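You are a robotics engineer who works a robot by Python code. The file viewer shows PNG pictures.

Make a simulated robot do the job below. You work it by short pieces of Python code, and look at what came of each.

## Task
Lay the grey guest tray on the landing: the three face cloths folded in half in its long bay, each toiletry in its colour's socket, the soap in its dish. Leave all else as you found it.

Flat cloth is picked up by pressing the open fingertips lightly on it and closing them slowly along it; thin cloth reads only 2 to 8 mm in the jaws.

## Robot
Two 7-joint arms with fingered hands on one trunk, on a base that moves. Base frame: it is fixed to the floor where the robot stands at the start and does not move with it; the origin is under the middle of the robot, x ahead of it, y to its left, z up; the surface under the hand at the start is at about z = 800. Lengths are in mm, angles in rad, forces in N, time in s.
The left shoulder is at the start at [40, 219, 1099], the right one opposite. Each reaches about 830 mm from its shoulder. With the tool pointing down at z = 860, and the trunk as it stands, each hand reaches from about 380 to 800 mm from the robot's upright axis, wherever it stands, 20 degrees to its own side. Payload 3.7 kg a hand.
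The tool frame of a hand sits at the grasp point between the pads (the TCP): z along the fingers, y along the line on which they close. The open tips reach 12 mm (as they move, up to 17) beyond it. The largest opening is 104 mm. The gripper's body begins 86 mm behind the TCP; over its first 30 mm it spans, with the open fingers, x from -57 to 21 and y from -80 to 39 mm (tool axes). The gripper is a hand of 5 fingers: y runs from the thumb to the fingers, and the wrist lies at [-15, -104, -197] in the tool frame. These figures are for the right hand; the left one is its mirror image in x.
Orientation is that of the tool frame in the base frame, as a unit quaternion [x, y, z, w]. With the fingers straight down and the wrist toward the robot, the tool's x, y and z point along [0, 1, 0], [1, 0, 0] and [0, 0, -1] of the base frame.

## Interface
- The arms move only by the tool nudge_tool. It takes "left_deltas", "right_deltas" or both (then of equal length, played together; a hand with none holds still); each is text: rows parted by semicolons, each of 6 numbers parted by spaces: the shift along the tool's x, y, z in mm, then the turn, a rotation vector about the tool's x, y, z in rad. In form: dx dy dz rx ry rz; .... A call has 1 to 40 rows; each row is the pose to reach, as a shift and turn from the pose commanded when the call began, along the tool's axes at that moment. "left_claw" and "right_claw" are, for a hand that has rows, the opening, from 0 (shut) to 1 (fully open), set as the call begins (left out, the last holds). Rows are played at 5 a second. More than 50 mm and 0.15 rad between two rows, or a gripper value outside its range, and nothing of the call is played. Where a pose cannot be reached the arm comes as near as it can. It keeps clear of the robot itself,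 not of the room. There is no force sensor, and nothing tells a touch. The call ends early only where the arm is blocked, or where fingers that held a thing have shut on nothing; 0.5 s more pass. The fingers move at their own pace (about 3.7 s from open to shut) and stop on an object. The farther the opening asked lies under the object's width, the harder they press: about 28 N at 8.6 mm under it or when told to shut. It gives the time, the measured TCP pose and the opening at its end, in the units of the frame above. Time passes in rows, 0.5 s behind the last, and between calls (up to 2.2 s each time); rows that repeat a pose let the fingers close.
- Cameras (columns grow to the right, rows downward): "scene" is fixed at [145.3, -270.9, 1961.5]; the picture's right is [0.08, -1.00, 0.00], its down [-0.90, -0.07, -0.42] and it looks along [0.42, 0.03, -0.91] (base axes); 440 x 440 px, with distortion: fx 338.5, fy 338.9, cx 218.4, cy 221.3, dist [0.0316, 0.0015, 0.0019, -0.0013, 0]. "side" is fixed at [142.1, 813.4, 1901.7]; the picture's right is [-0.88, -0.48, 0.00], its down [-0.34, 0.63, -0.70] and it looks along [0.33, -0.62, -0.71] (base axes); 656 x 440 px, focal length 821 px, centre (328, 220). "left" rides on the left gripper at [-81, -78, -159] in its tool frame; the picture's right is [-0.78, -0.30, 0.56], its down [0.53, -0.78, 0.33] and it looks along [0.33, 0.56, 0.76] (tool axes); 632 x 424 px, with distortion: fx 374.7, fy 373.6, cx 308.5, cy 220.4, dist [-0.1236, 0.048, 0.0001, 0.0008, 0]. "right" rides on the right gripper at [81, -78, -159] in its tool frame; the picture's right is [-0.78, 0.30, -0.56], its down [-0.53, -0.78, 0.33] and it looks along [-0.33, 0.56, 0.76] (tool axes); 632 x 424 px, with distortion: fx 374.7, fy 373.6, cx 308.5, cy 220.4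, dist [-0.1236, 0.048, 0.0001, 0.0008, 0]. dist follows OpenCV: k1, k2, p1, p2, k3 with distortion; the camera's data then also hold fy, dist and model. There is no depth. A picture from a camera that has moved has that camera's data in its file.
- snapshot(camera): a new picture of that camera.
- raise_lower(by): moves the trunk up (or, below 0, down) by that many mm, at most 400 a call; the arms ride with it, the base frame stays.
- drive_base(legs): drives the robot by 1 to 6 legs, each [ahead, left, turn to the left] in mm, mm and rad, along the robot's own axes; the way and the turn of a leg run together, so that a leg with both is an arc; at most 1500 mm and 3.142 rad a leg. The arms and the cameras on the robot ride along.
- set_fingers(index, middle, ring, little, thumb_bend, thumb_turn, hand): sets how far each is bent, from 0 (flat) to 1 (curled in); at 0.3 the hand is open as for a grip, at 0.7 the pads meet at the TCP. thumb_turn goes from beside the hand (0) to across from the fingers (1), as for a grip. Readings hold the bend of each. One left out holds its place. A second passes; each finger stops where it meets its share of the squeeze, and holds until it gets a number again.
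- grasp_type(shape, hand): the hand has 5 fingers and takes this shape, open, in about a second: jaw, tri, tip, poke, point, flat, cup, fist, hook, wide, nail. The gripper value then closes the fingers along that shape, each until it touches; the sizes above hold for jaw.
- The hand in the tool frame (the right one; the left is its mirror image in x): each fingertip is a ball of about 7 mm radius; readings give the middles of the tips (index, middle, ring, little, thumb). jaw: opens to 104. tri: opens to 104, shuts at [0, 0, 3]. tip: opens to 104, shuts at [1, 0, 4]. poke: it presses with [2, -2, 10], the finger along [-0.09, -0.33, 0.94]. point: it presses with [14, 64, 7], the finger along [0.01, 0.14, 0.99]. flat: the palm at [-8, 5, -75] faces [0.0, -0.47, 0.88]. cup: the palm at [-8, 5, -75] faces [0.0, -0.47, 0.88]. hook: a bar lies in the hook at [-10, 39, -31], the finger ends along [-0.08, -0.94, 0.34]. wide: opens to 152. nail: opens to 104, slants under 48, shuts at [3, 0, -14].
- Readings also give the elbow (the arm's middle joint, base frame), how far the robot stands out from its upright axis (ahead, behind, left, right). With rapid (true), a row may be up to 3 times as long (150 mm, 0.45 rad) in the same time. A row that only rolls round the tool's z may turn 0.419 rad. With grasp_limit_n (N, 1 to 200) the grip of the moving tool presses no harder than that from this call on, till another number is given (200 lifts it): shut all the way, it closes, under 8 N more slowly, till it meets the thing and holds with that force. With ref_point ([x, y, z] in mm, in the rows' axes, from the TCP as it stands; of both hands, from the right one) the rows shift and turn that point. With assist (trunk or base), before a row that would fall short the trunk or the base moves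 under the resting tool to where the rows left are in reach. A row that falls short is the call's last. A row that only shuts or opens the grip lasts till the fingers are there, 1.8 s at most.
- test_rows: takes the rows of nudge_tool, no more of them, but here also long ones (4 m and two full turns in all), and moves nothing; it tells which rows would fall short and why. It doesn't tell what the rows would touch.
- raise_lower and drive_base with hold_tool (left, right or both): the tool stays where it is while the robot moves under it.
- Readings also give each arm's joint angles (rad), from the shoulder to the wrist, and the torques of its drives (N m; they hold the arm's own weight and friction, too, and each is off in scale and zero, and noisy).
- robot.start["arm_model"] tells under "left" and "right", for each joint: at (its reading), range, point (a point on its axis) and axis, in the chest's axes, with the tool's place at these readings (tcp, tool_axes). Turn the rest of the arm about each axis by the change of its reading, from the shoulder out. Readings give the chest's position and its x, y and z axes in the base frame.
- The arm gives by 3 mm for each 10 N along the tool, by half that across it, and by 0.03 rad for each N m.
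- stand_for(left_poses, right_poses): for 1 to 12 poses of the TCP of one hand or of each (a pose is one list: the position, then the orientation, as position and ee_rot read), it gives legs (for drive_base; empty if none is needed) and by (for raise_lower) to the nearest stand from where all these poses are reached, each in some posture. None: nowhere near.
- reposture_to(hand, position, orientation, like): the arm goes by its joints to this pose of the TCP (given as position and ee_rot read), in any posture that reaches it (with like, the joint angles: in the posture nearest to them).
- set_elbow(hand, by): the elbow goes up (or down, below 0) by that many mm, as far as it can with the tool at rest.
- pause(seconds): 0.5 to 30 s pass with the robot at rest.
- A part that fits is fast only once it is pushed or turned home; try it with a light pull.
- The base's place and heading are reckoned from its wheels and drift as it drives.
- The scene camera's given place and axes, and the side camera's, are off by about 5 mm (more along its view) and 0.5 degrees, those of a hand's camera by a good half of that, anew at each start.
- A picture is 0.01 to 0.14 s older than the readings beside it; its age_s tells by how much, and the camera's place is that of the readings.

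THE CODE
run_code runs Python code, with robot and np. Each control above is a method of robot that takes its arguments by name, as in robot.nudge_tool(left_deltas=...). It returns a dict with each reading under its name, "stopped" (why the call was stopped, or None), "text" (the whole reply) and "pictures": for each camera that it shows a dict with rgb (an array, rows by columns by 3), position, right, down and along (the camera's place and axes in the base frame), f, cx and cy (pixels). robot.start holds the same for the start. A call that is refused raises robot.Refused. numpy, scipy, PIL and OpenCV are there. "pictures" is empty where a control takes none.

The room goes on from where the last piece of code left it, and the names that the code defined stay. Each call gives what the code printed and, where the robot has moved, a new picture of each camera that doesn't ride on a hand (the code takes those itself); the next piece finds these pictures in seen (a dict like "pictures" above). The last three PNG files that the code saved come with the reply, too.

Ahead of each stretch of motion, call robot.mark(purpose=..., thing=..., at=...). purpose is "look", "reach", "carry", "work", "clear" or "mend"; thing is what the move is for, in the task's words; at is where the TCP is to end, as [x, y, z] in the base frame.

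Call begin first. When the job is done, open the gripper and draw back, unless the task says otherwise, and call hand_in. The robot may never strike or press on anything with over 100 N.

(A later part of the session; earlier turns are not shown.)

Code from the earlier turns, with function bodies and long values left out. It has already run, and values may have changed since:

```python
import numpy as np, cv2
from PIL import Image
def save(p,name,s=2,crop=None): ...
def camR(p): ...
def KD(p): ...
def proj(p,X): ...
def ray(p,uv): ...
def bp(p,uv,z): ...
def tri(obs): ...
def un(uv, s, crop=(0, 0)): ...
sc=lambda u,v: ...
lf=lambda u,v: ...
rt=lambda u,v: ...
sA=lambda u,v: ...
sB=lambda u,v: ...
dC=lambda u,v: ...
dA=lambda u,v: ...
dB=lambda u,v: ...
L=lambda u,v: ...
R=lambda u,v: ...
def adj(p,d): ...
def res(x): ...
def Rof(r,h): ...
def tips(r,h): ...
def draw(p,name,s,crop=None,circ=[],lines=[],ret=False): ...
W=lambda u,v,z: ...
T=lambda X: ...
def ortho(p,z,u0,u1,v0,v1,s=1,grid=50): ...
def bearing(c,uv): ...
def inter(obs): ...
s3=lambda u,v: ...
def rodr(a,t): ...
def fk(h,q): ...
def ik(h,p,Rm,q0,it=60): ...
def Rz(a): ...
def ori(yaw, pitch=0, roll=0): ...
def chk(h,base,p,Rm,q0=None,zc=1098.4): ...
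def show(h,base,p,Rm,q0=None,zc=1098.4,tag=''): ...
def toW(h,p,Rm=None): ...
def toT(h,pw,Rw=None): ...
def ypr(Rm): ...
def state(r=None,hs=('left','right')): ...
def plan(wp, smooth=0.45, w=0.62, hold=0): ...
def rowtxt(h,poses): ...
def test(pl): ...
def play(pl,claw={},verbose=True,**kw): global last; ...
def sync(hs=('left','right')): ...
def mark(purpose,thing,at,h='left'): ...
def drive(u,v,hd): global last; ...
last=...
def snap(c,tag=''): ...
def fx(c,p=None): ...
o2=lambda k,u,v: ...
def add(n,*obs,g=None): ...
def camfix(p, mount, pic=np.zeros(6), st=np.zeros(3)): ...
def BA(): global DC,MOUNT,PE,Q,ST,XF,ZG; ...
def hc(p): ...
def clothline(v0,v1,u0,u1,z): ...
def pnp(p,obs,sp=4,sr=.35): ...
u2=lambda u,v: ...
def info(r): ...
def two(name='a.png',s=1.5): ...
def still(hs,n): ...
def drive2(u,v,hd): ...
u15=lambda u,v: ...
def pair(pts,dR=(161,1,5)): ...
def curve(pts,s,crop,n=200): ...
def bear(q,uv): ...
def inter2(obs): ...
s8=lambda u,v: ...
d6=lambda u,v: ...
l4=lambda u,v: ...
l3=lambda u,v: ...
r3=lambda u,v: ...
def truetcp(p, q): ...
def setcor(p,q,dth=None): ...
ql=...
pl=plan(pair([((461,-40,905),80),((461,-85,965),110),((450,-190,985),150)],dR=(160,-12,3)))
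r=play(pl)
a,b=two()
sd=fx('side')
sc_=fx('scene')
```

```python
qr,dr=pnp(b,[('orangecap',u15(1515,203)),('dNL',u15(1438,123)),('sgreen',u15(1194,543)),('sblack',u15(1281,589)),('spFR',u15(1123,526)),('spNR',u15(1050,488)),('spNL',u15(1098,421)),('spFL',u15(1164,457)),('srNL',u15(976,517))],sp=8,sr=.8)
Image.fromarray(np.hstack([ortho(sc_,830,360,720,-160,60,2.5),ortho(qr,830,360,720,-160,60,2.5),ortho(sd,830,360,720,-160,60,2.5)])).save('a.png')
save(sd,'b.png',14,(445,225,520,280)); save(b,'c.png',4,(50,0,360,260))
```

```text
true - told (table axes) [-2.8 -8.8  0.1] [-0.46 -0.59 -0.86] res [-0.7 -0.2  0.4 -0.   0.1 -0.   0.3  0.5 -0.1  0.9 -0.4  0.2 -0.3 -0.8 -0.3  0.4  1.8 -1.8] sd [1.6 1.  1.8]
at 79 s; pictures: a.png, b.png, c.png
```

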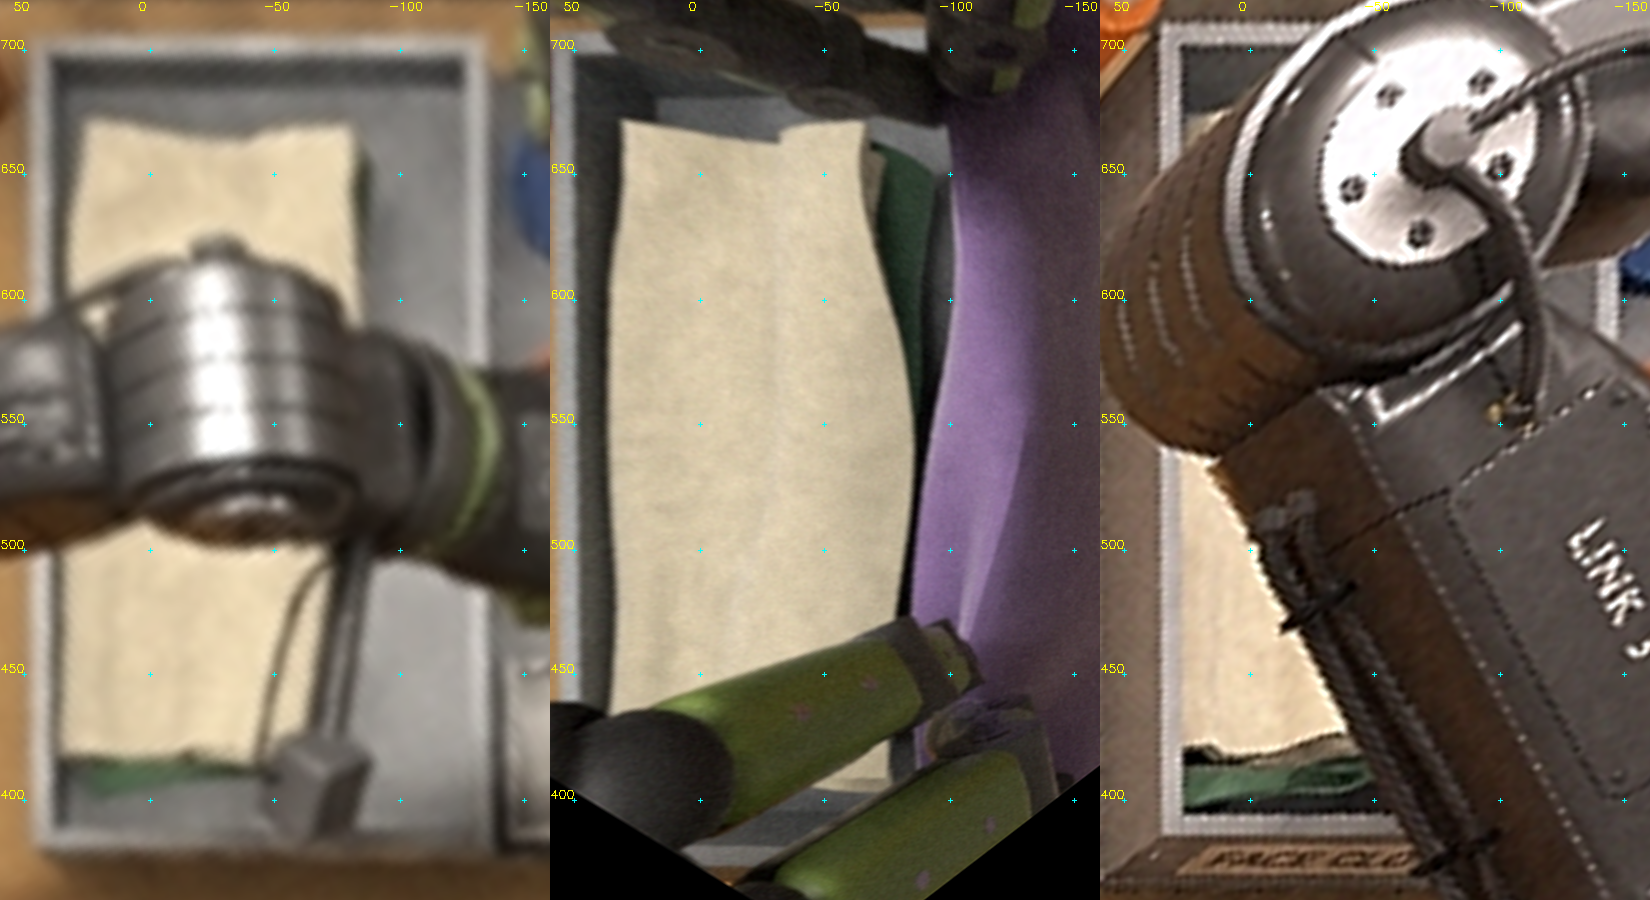

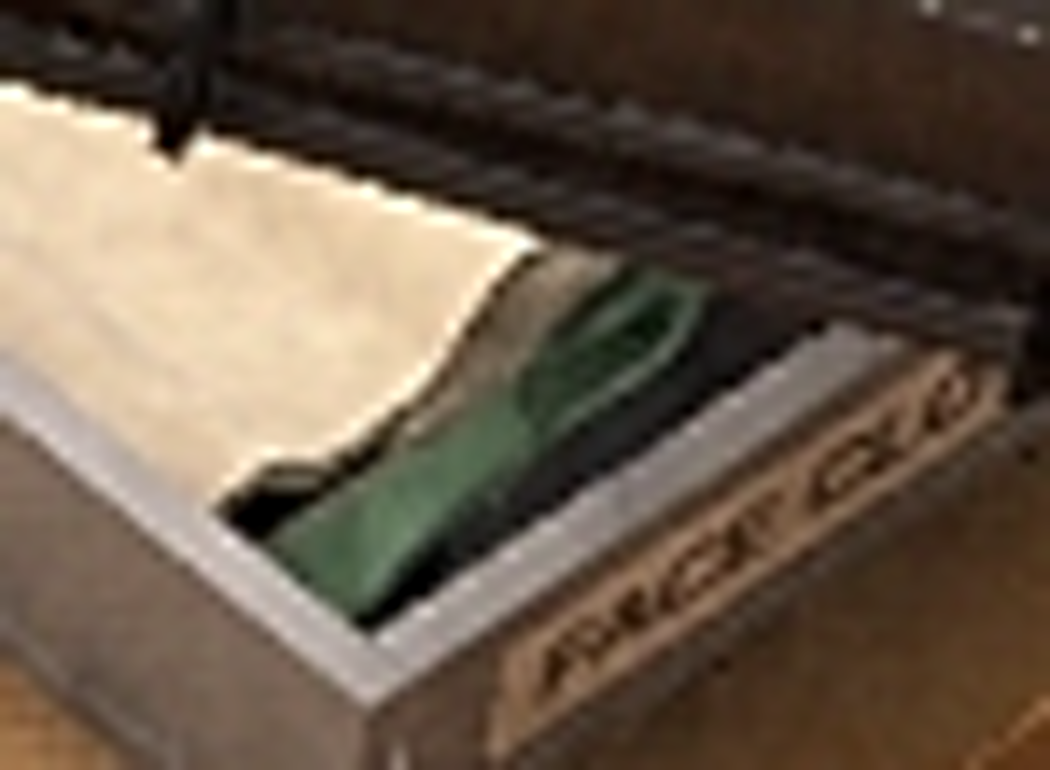

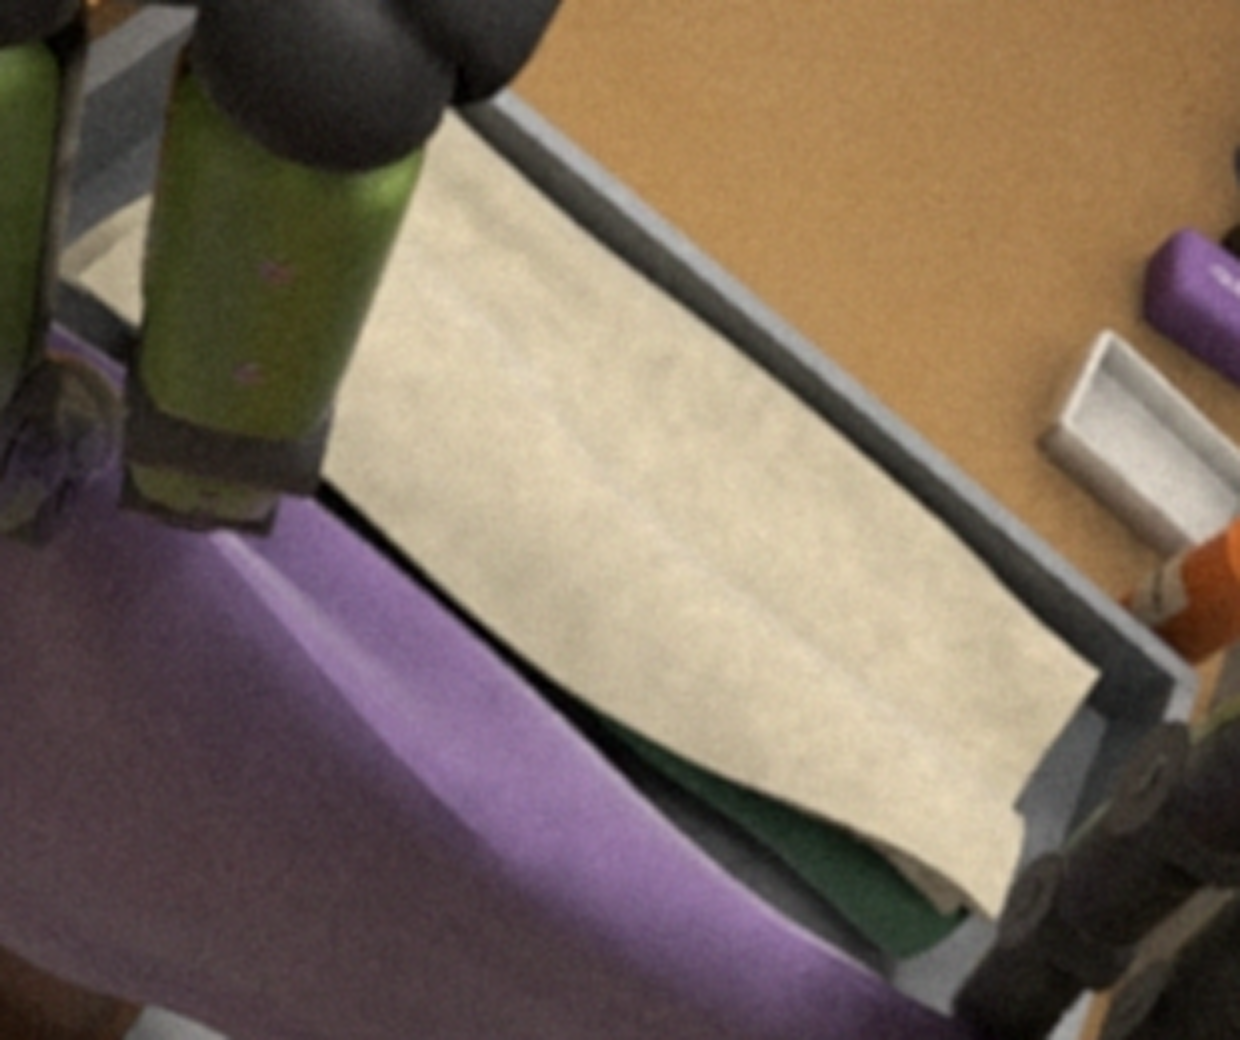

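```python
mark('mend','purple face cloth',(425,-455,830))
pl=plan(pair([((435,-270,935),170),((425,-350,890),140),((425,-420,850),100),((425,-458,830),60)],dR=(160,-12,3)))
r=play(pl);info(r)
a,b=two()
sd=fx('side');sc_=fx('scene')
save(sd,'b.png',6,(340,120,560,300));save(sc_,'c.png',6,(160,200,400,420))
```

```text
left at [ 424.7 -457.3  832.2] ypr [-90.1   0.1   0.2] meas-cmd [-0.3  0.7  2.2] [-0.1  0.1  0.2] gap 2.5 q [ 1.41 -0.15 -1.63  1.54  1.3  -0.89  0.17] elbow [ 455.  -54. 1043.]
right at [ 587.7 -468.6  833.6] ypr [90.4  0.2 -3.4] meas-cmd [2.7 1.4 0.6] [ 0.4  0.2 -0.4] gap 7.3 q [ 1.27  1.01 -1.33  1.52  1.99 -1.23 -1.22] elbow [ 332. -684. 1043.]
base [ 112.6 -209.8] 0.29 chest z 1093.1 t 82.8 stopped None
left [[-3.5, 14.1, 4.5], [12.0, 6.3, 4.0], [27.6, 4.0, 0.6], [43.0, 6.6, -12.8], [0.6, -0.1, 0.1]] [0.64, 0.69, 0.71, 0.71, 0.73, 1.0] [12.52, -0.98, 7.86, 1.12, 0.0, 0.81, 0.11]
right [[7.1, 17.4, 3.9], [-12.2, 9.6, 3.3], [-28.0, 8.1, 0.0], [-43.2, 10.2, -12.2], [3.8, 2.6, -2.0]] [0.62, 0.69, 0.7, 0.7, 0.73, 1.0] [12.28, 3.5, 6.26, 0.84, 0.7, 0.42, -0.25]
at 83 s; pictures: scene, side, a.png, b.png, c.png
```

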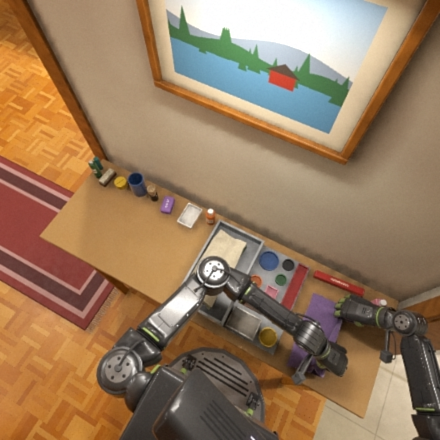

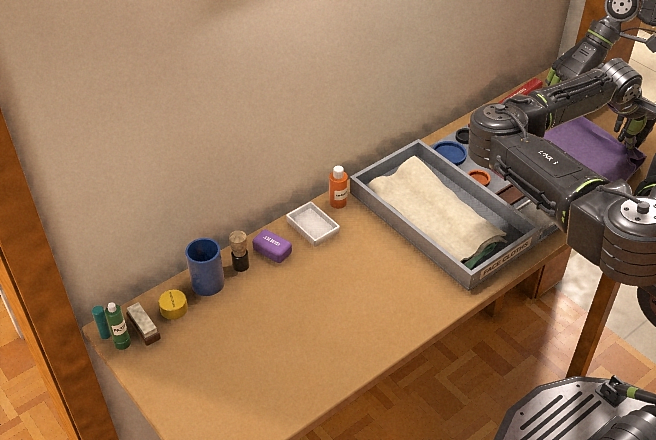

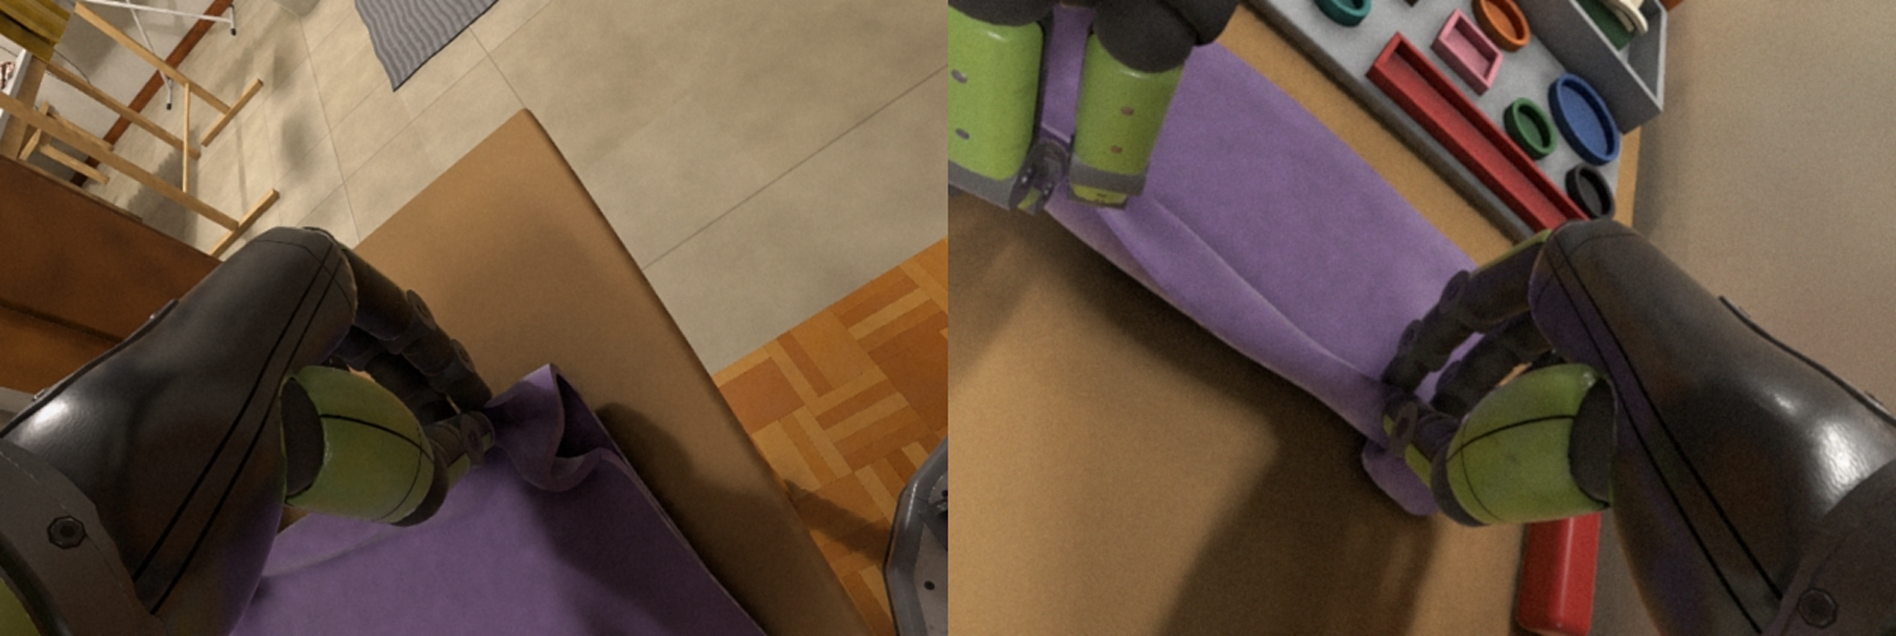

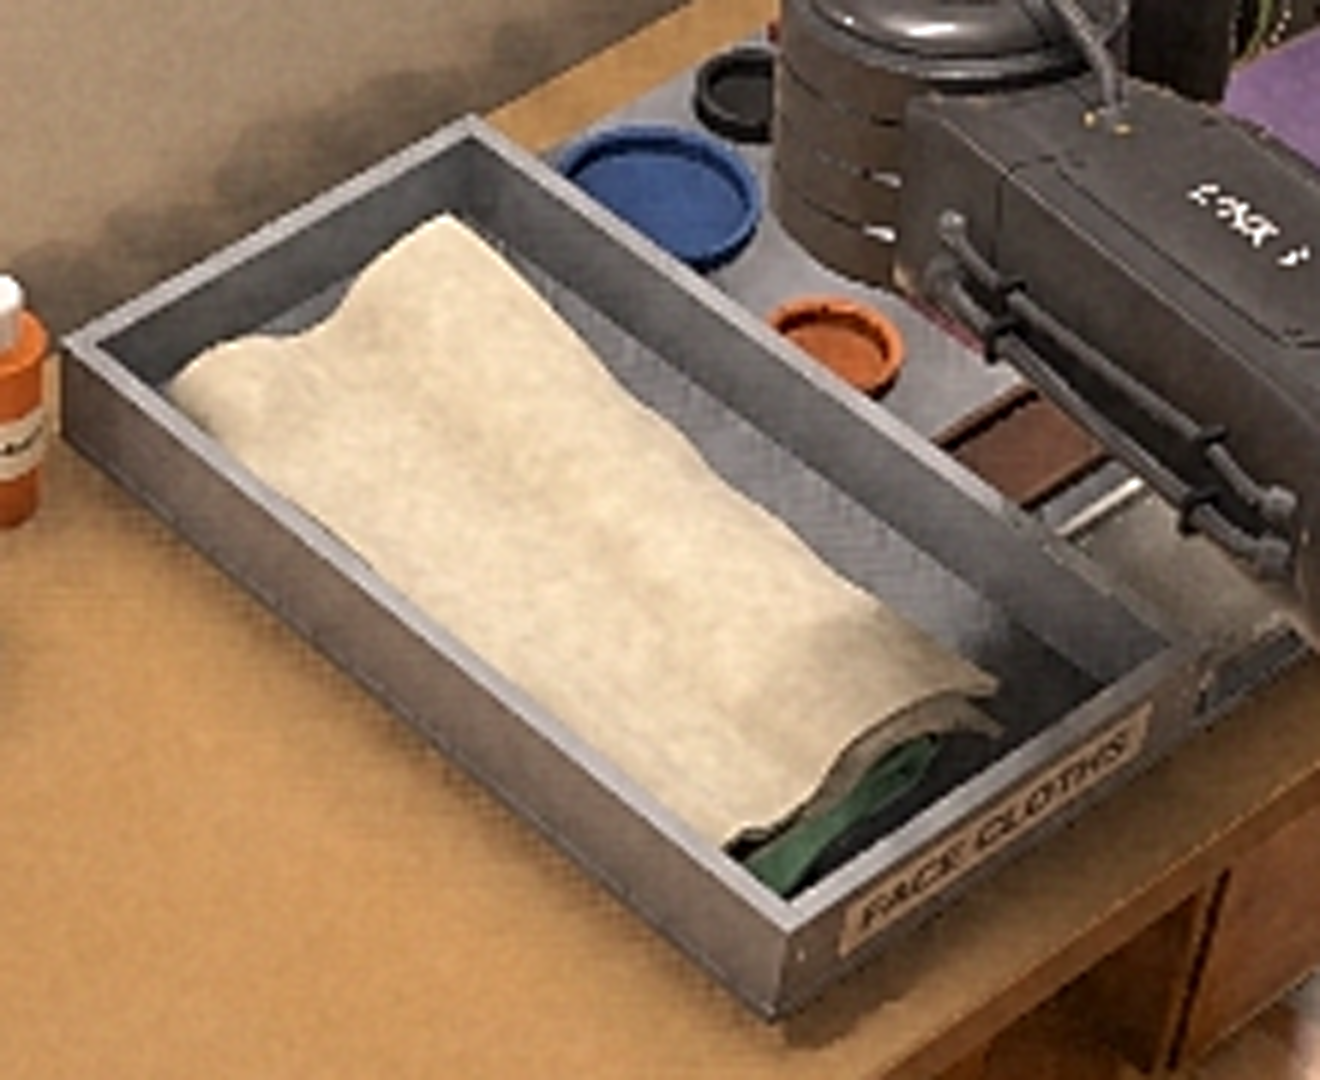

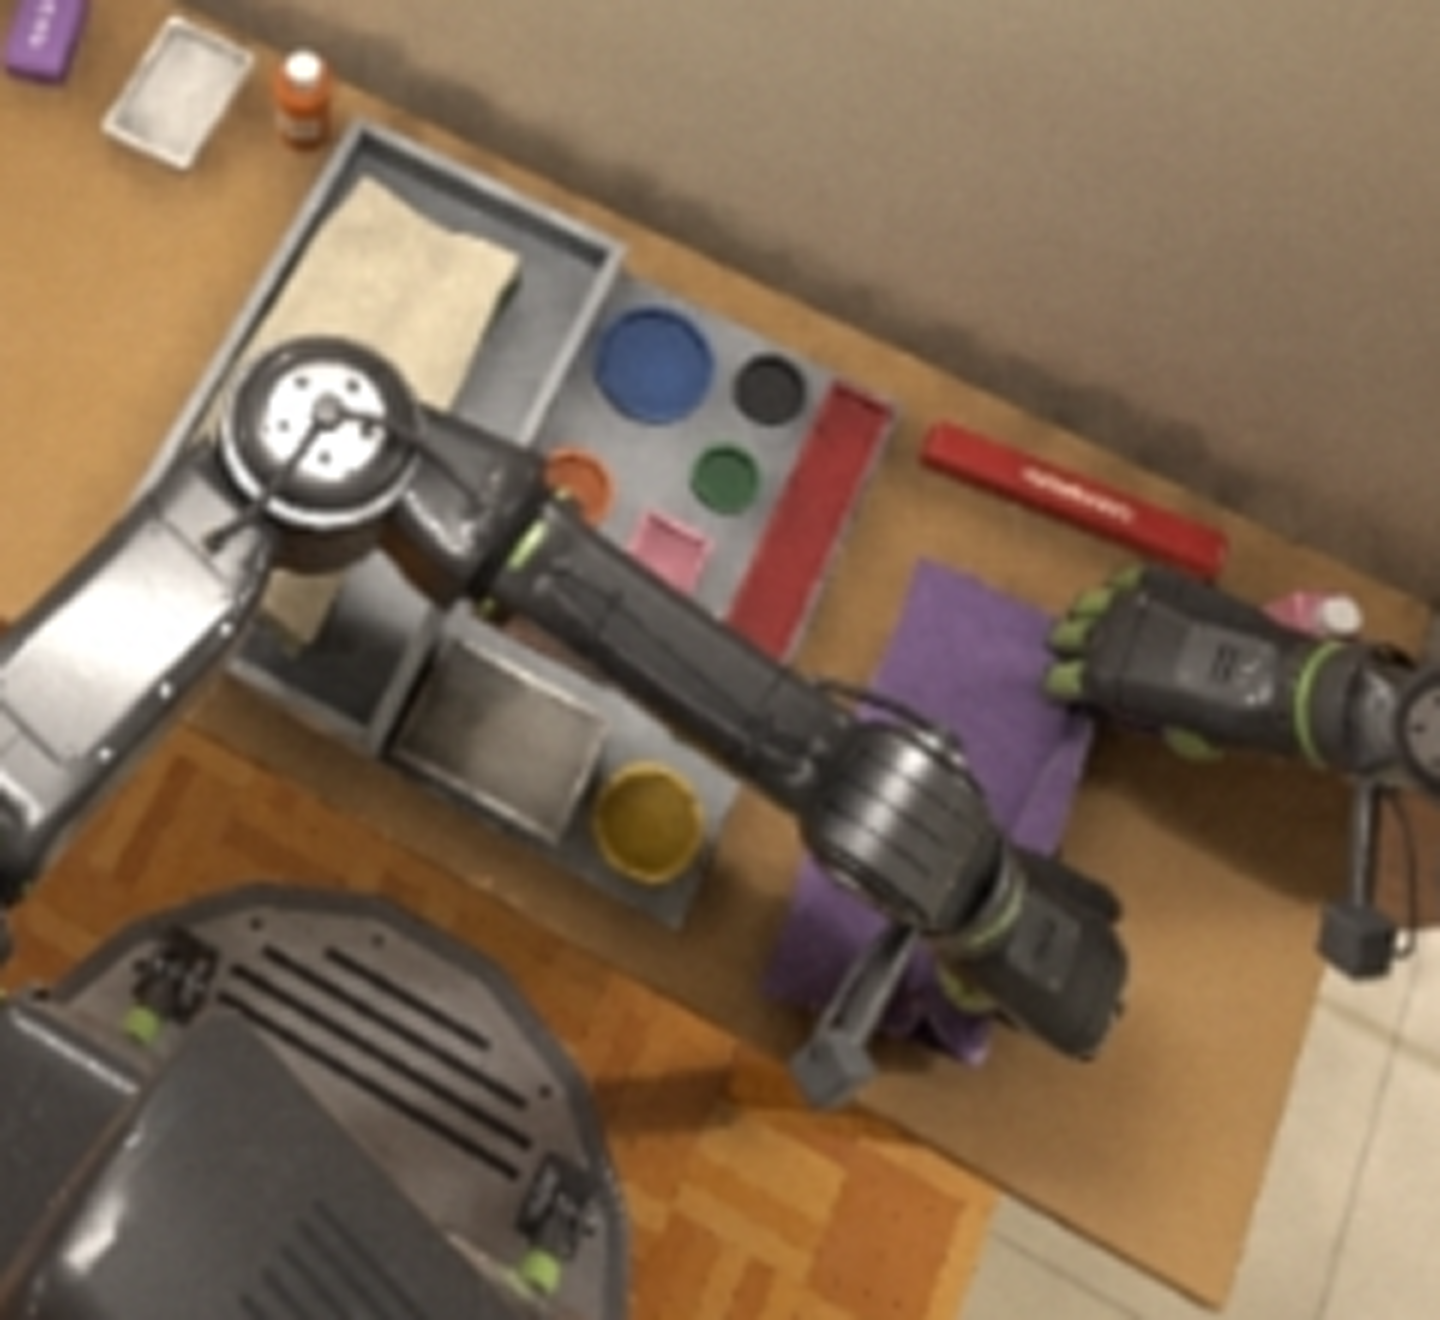

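```python
mark('mend','purple face cloth',(440,-230,905))
r=play(still(['left','right'],1),{'left':.3,'right':.3},verbose=False)
r=play(plan({'left':[((425,-466,850),None,50),((430,-440,900),None,140),((445,-200,905),None,220)],'right':[((585,-478,853),None,50),((590,-452,903),None,140),((600,-230,908),ori(90),220)]}));info(r)
a,b=two()
sd=fx('side');sc_=fx('scene')
save(sd,'b.png',6,(480,40,656,230));save(sc_,'c.png',6,(160,200,400,420))
```

```text
left at [ 444.1 -199.3  905.6] ypr [-90.1   0.3   0.2] meas-cmd [-0.9  0.7  0.6] [-0.1  0.3  0.2] gap 31.5 q [ 1.46  0.68 -1.43  2.16  1.6  -1.03 -0.11] elbow [ 405.  197. 1072.]
right at [ 600.2 -228.9  908.3] ypr [90.6 -0.  -0.6] meas-cmd [0.2 1.1 0.3] [ 0.6 -0.  -0.6] gap 30.9 q [ 1.47  0.48 -1.38  1.48  1.83 -1.17 -0.65] elbow [ 442. -555. 1071.]
base [ 112.6 -209.8] 0.29 chest z 1097.1 t 87.5 stopped None
left [[-6.9, 22.9, 4.2], [11.1, 23.5, 3.9], [27.6, 22.9, 1.2], [42.3, 24.9, -11.7], [-0.7, -23.9, 2.8]] [0.58, 0.58, 0.58, 0.58, 0.58, 1.0] [11.95, 1.19, 6.97, -0.44, 0.08, 0.76, 0.1]
right [[6.5, 22.5, 5.0], [-11.7, 22.7, 4.5], [-28.2, 23.3, 0.1], [-43.1, 24.9, -12.6], [-0.1, -24.0, 3.0]] [0.58, 0.58, 0.58, 0.58, 0.58, 1.0] [15.16, 1.76, 6.16, 0.74, 0.56, 0.54, -0.19]
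at 88 s; pictures: scene, side, a.png, b.png, c.png
```

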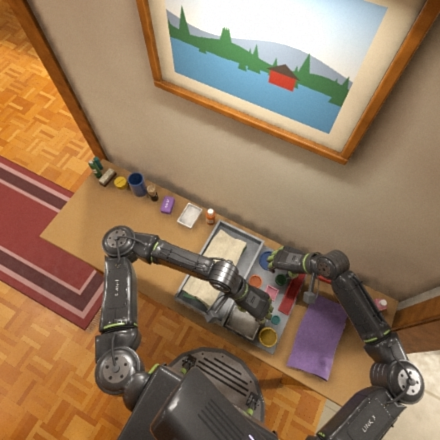

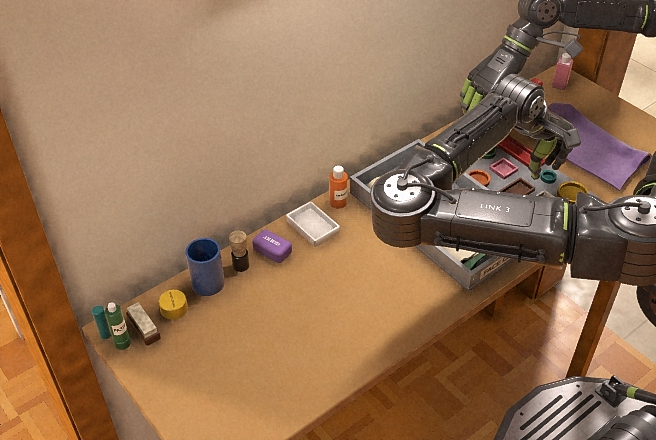

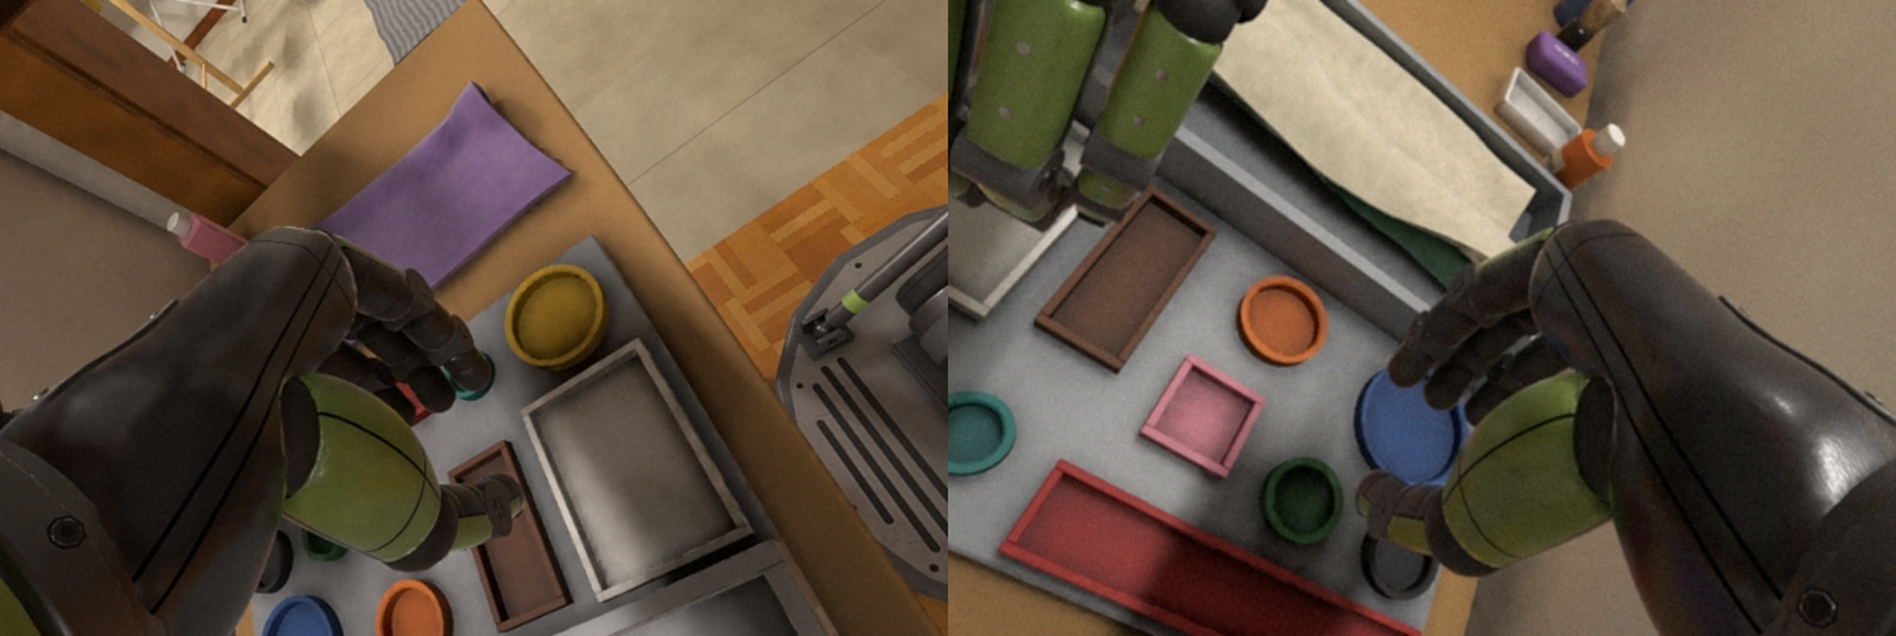

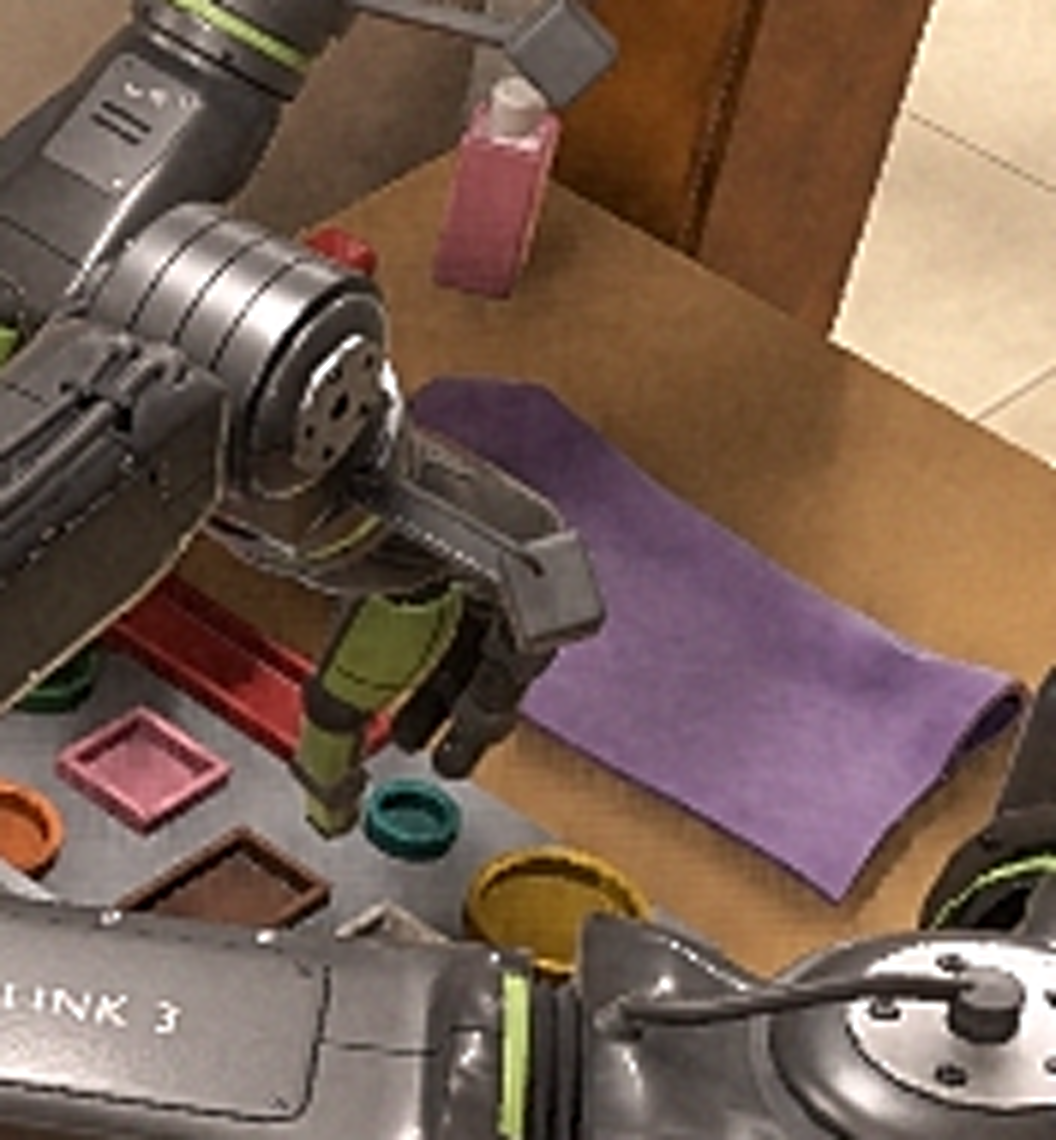

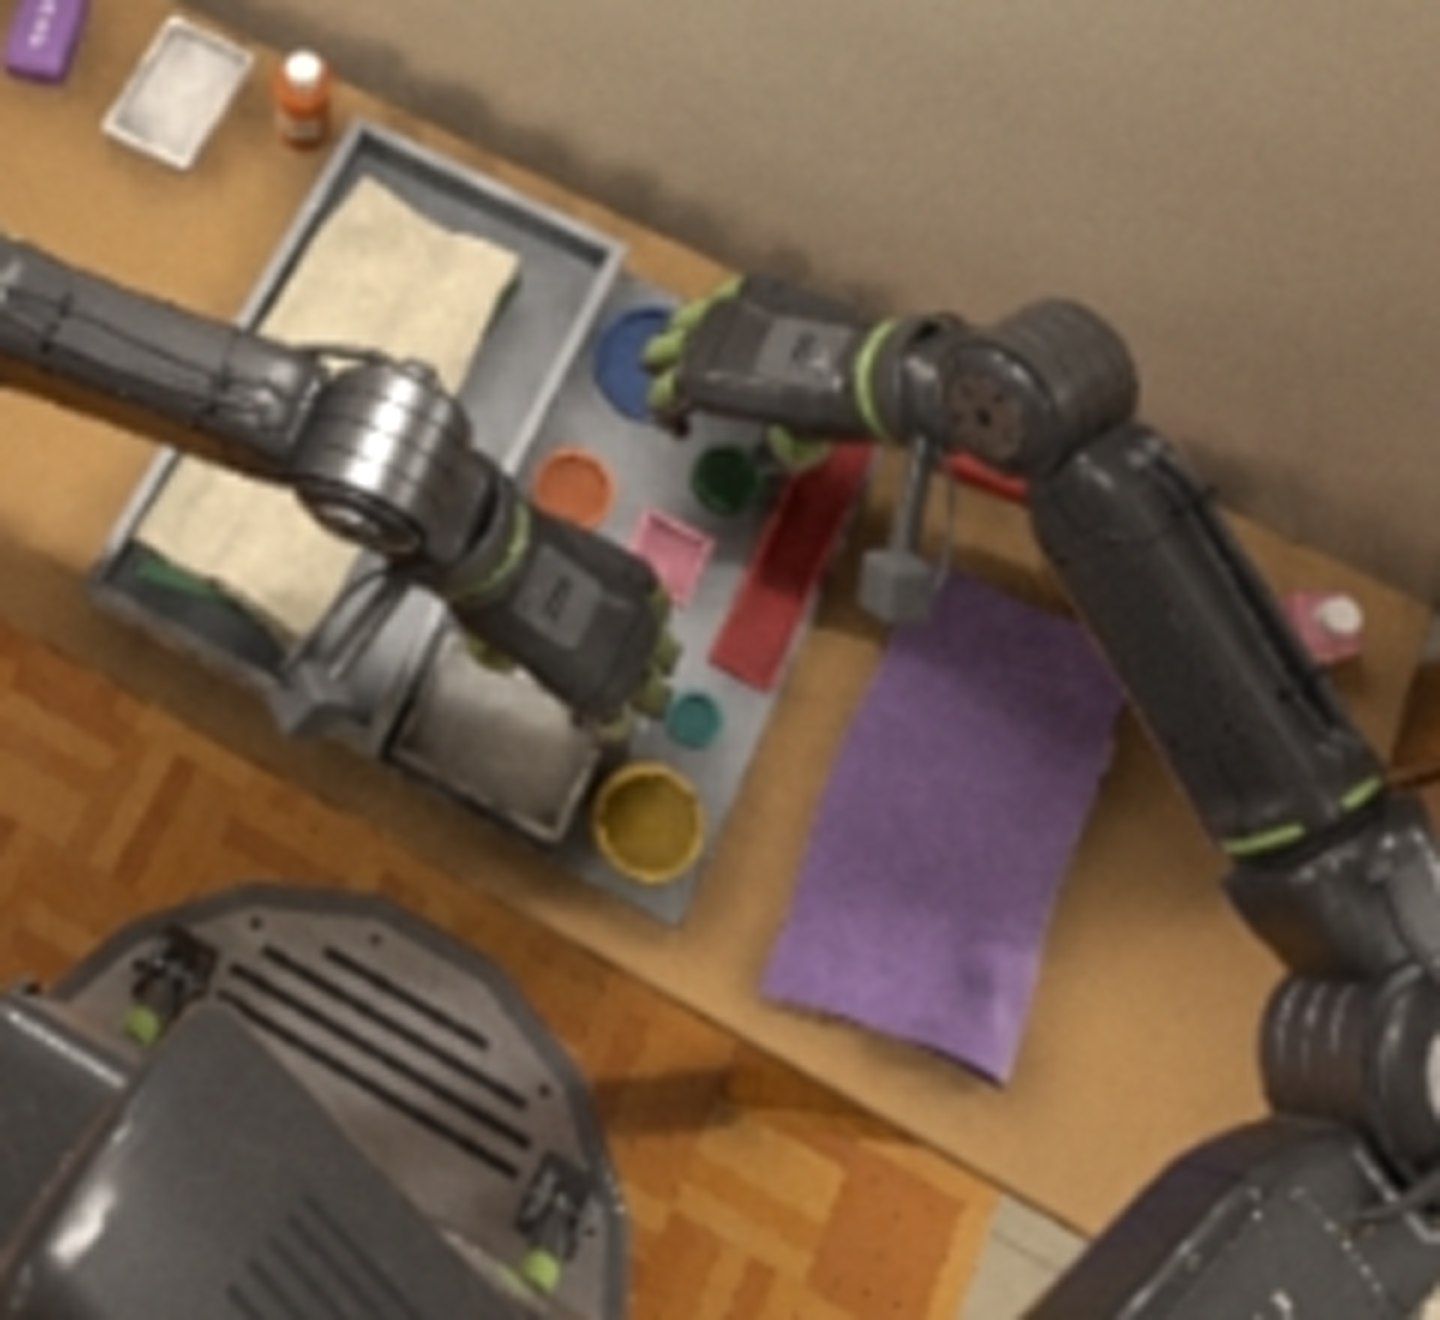

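```python
mark('mend','green face cloth',(413,-28,862))
r=play(plan({'left':[((420,-70,890),ori(-82),200),((413,-28,860),ori(-80),100)]}),{'left':.63});info(r)
a,b=two()
sd=fx('side');sc_=fx('scene')
save(a,'b.png',3,(230,40,560,424));save(sd,'c.png',8,(420,180,560,300))
```

```text
left at [412.  -27.1 860.3] ypr [-80.1   0.4   0.2] meas-cmd [-1.   0.9  0.3] [-0.1  0.4  0.2] gap 65.1 q [ 1.32  1.36 -1.46  2.37  1.73 -0.92 -0.48] elbow [ 229.  317. 1074.]
base [ 112.6 -209.8] 0.29 chest z 1092.7 t 90.4 stopped None
left [[-6.7, 39.4, 3.4], [10.4, 39.8, 4.2], [28.5, 39.9, 0.0], [43.3, 41.9, -13.0], [0.6, -41.2, 2.5]] [0.45, 0.45, 0.45, 0.45, 0.45, 0.99] [6.37, 1.55, 5.8, 0.1, 0.18, 0.65, 0.12]
right [[6.5, 22.5, 5.0], [-11.7, 22.7, 4.5], [-28.2, 23.3, 0.1], [-43.1, 24.9, -12.6], [-0.1, -24.0, 3.0]] [0.58, 0.58, 0.58, 0.58, 0.58, 1.0] [15.39, 1.52, 6.21, 0.06, 0.61, 0.52, -0.29]
at 90 s; pictures: scene, side, a.png, b.png, c.png
```

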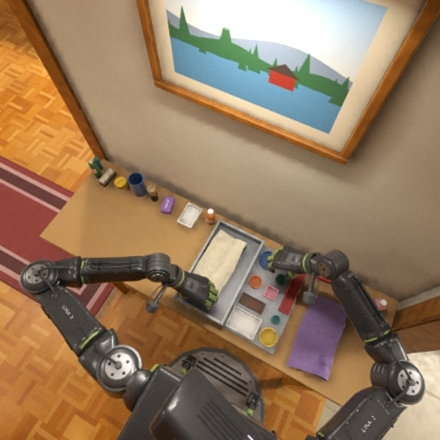

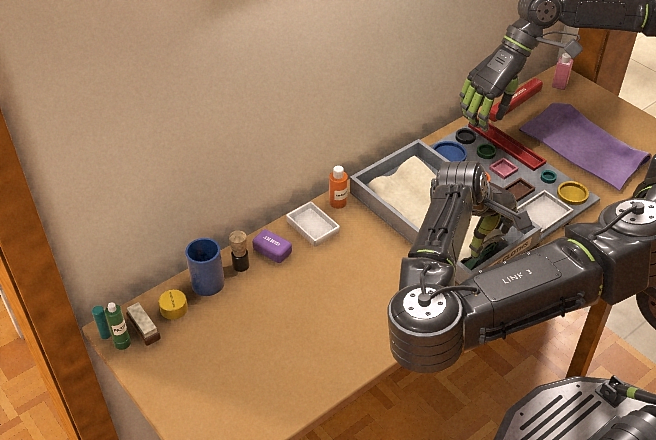

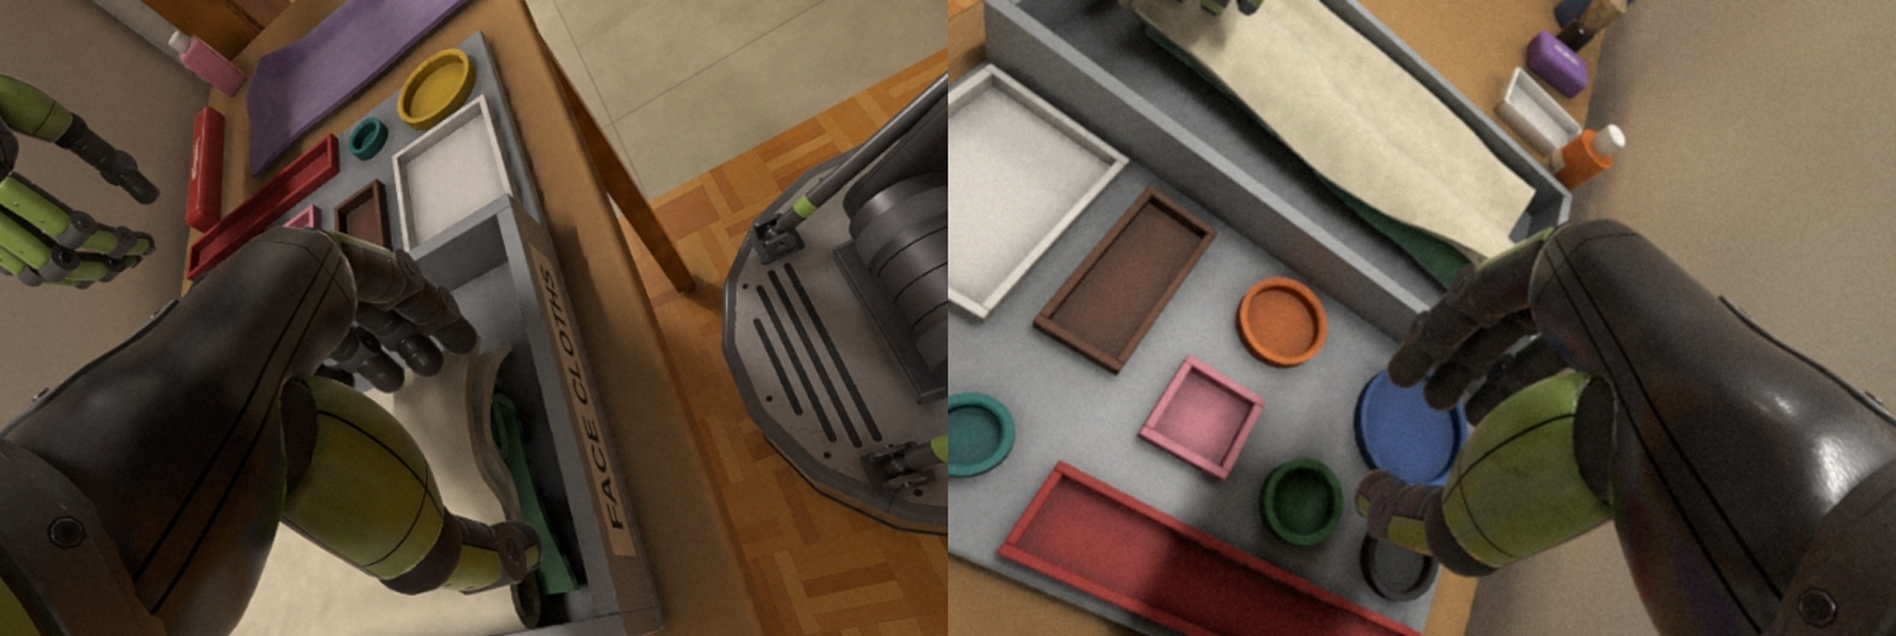

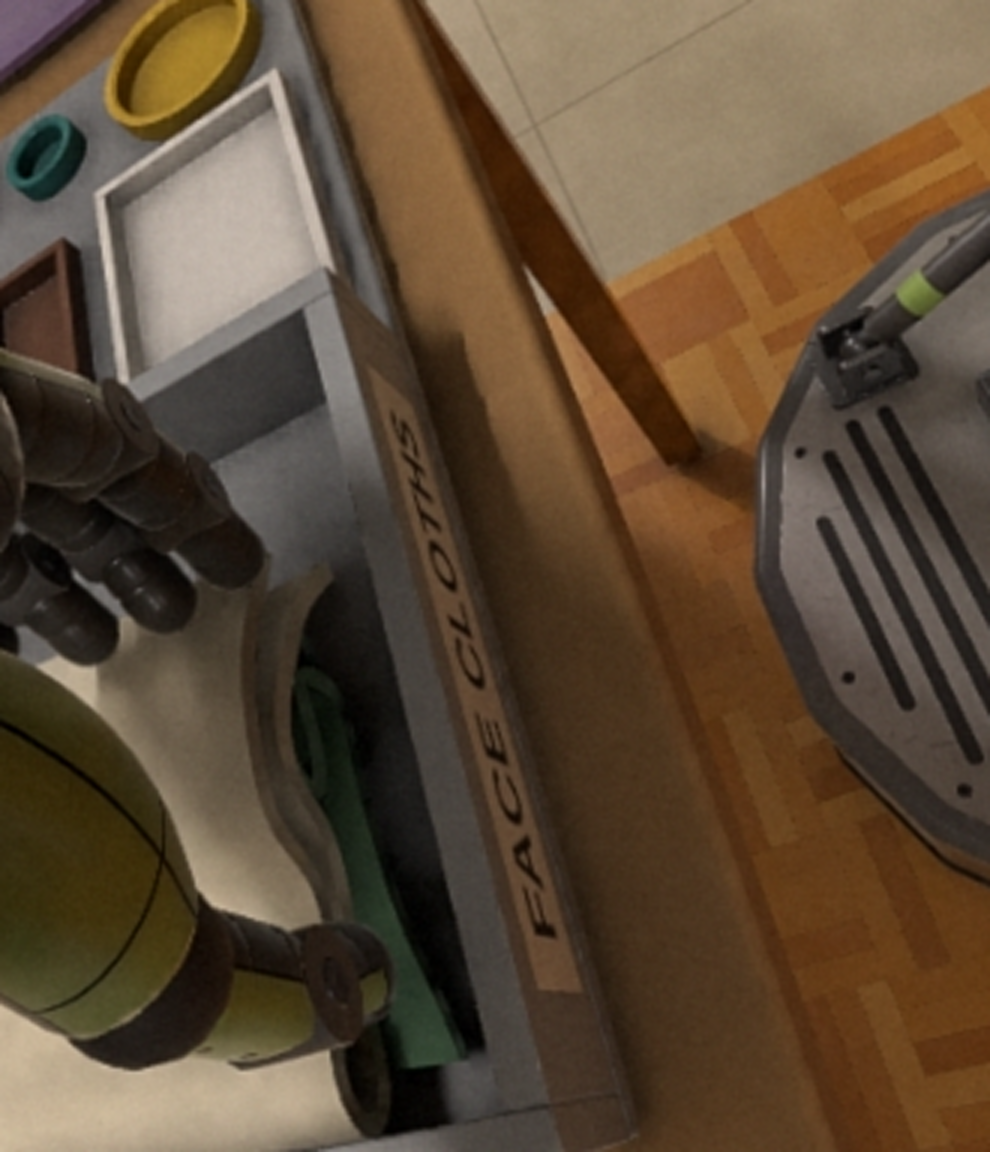

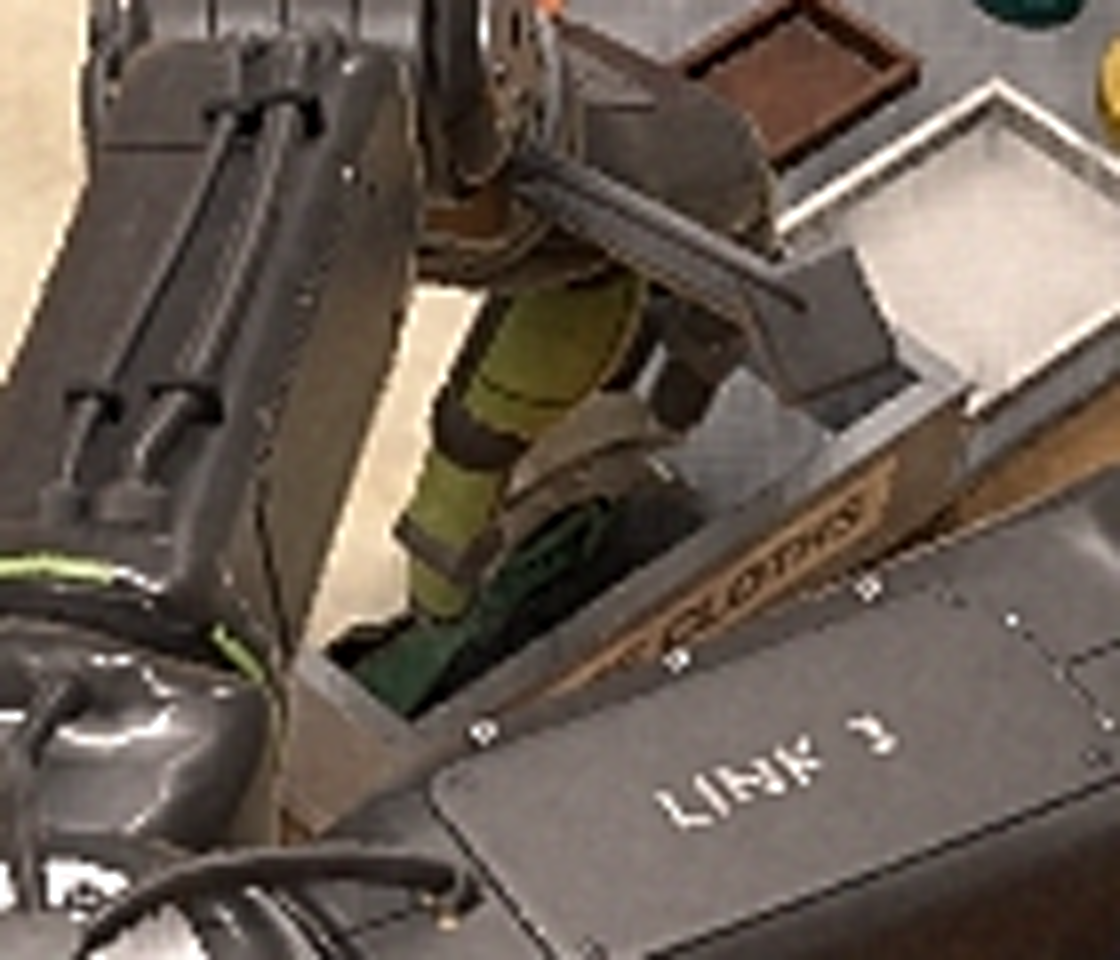

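```python
c3=lambda u,v:un((u,v),3,(230,40))
ql,dl=pnp(a,[('bNL',c3(553,1150)),('bNR',c3(328,267)),('swNR',c3(277,68)),('swFR',c3(94,194)),('sbNR',c3(65,237)),('steal',c3(40,155)),('syellow',c3(177,57)),('srNR',un((332,132),1.5)),('srFR',un((188,247),1.5))][1:],sp=8,sr=.8)
print(truetcp(a,ql)[0],toT('left',last['left_position']))
save(a,'a.png',8,(300,210,410,424))
Image.fromarray(np.hstack([ortho(ql,813,370,500,-130,60,4,25),ortho(ql,828,370,500,-130,60,4,25)])).save('b.png')
qr,dr=pnp(b,[('orangecap',u15(1617,135)),('dNL',u15(1519,66)),('sorange',u15(1283,318)),('sgreen',u15(1303,502)),('spFR',u15(1226,479)),('spNR',u15(1140,433)),('spNL',u15(1189,355)),('spFL',u15(1264,399)),('srNL',u15(1060,460)),('srNR',u15(1000,550)),('swFR',u15(982,319)),('sbFR',u15(1119,372)),('sbNR',u15(1035,322))],sp=8,sr=.8)
Image.fromarray(np.hstack([ortho(qr,813,370,700,-130,60,3,25),ortho(qr,828,370,700,-130,60,3,25),ortho(sc_,828,370,700,-130,60,3,25)])).save('c.png')
```

```text
true - told (table axes) [-0.7 -3.9 -0.7] [-0.37  0.2  -1.27] res [ 0.  -0.2  0.3  0.5 -0.1  0.4  0.3  0.  -1.1  0.   0.2 -1.6 -0.8  0.3  0.6 -0.5] sd [0.8 2.3 2.8]
[409.6  -27.98 857.82] [412.03 -27.07 860.33]
true - told (table axes) [ -2.8 -10.9  -1.9] [-0.29 -0.37 -0.95] res [ 0.1  0.1 -0.5 -0.3  0.6  0.8  0.3 -0.8 -1.6  0.7 -0.7 -1.1  0.7 -0.5  0.7  1.2  0.3 -0.9 -0.4  0.   2.6  2.7 -0.3  0.3 -1.6 -0.4] sd [0.6 0.5 0.9]
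at 90 s; pictures: a.png, b.png, c.png
```

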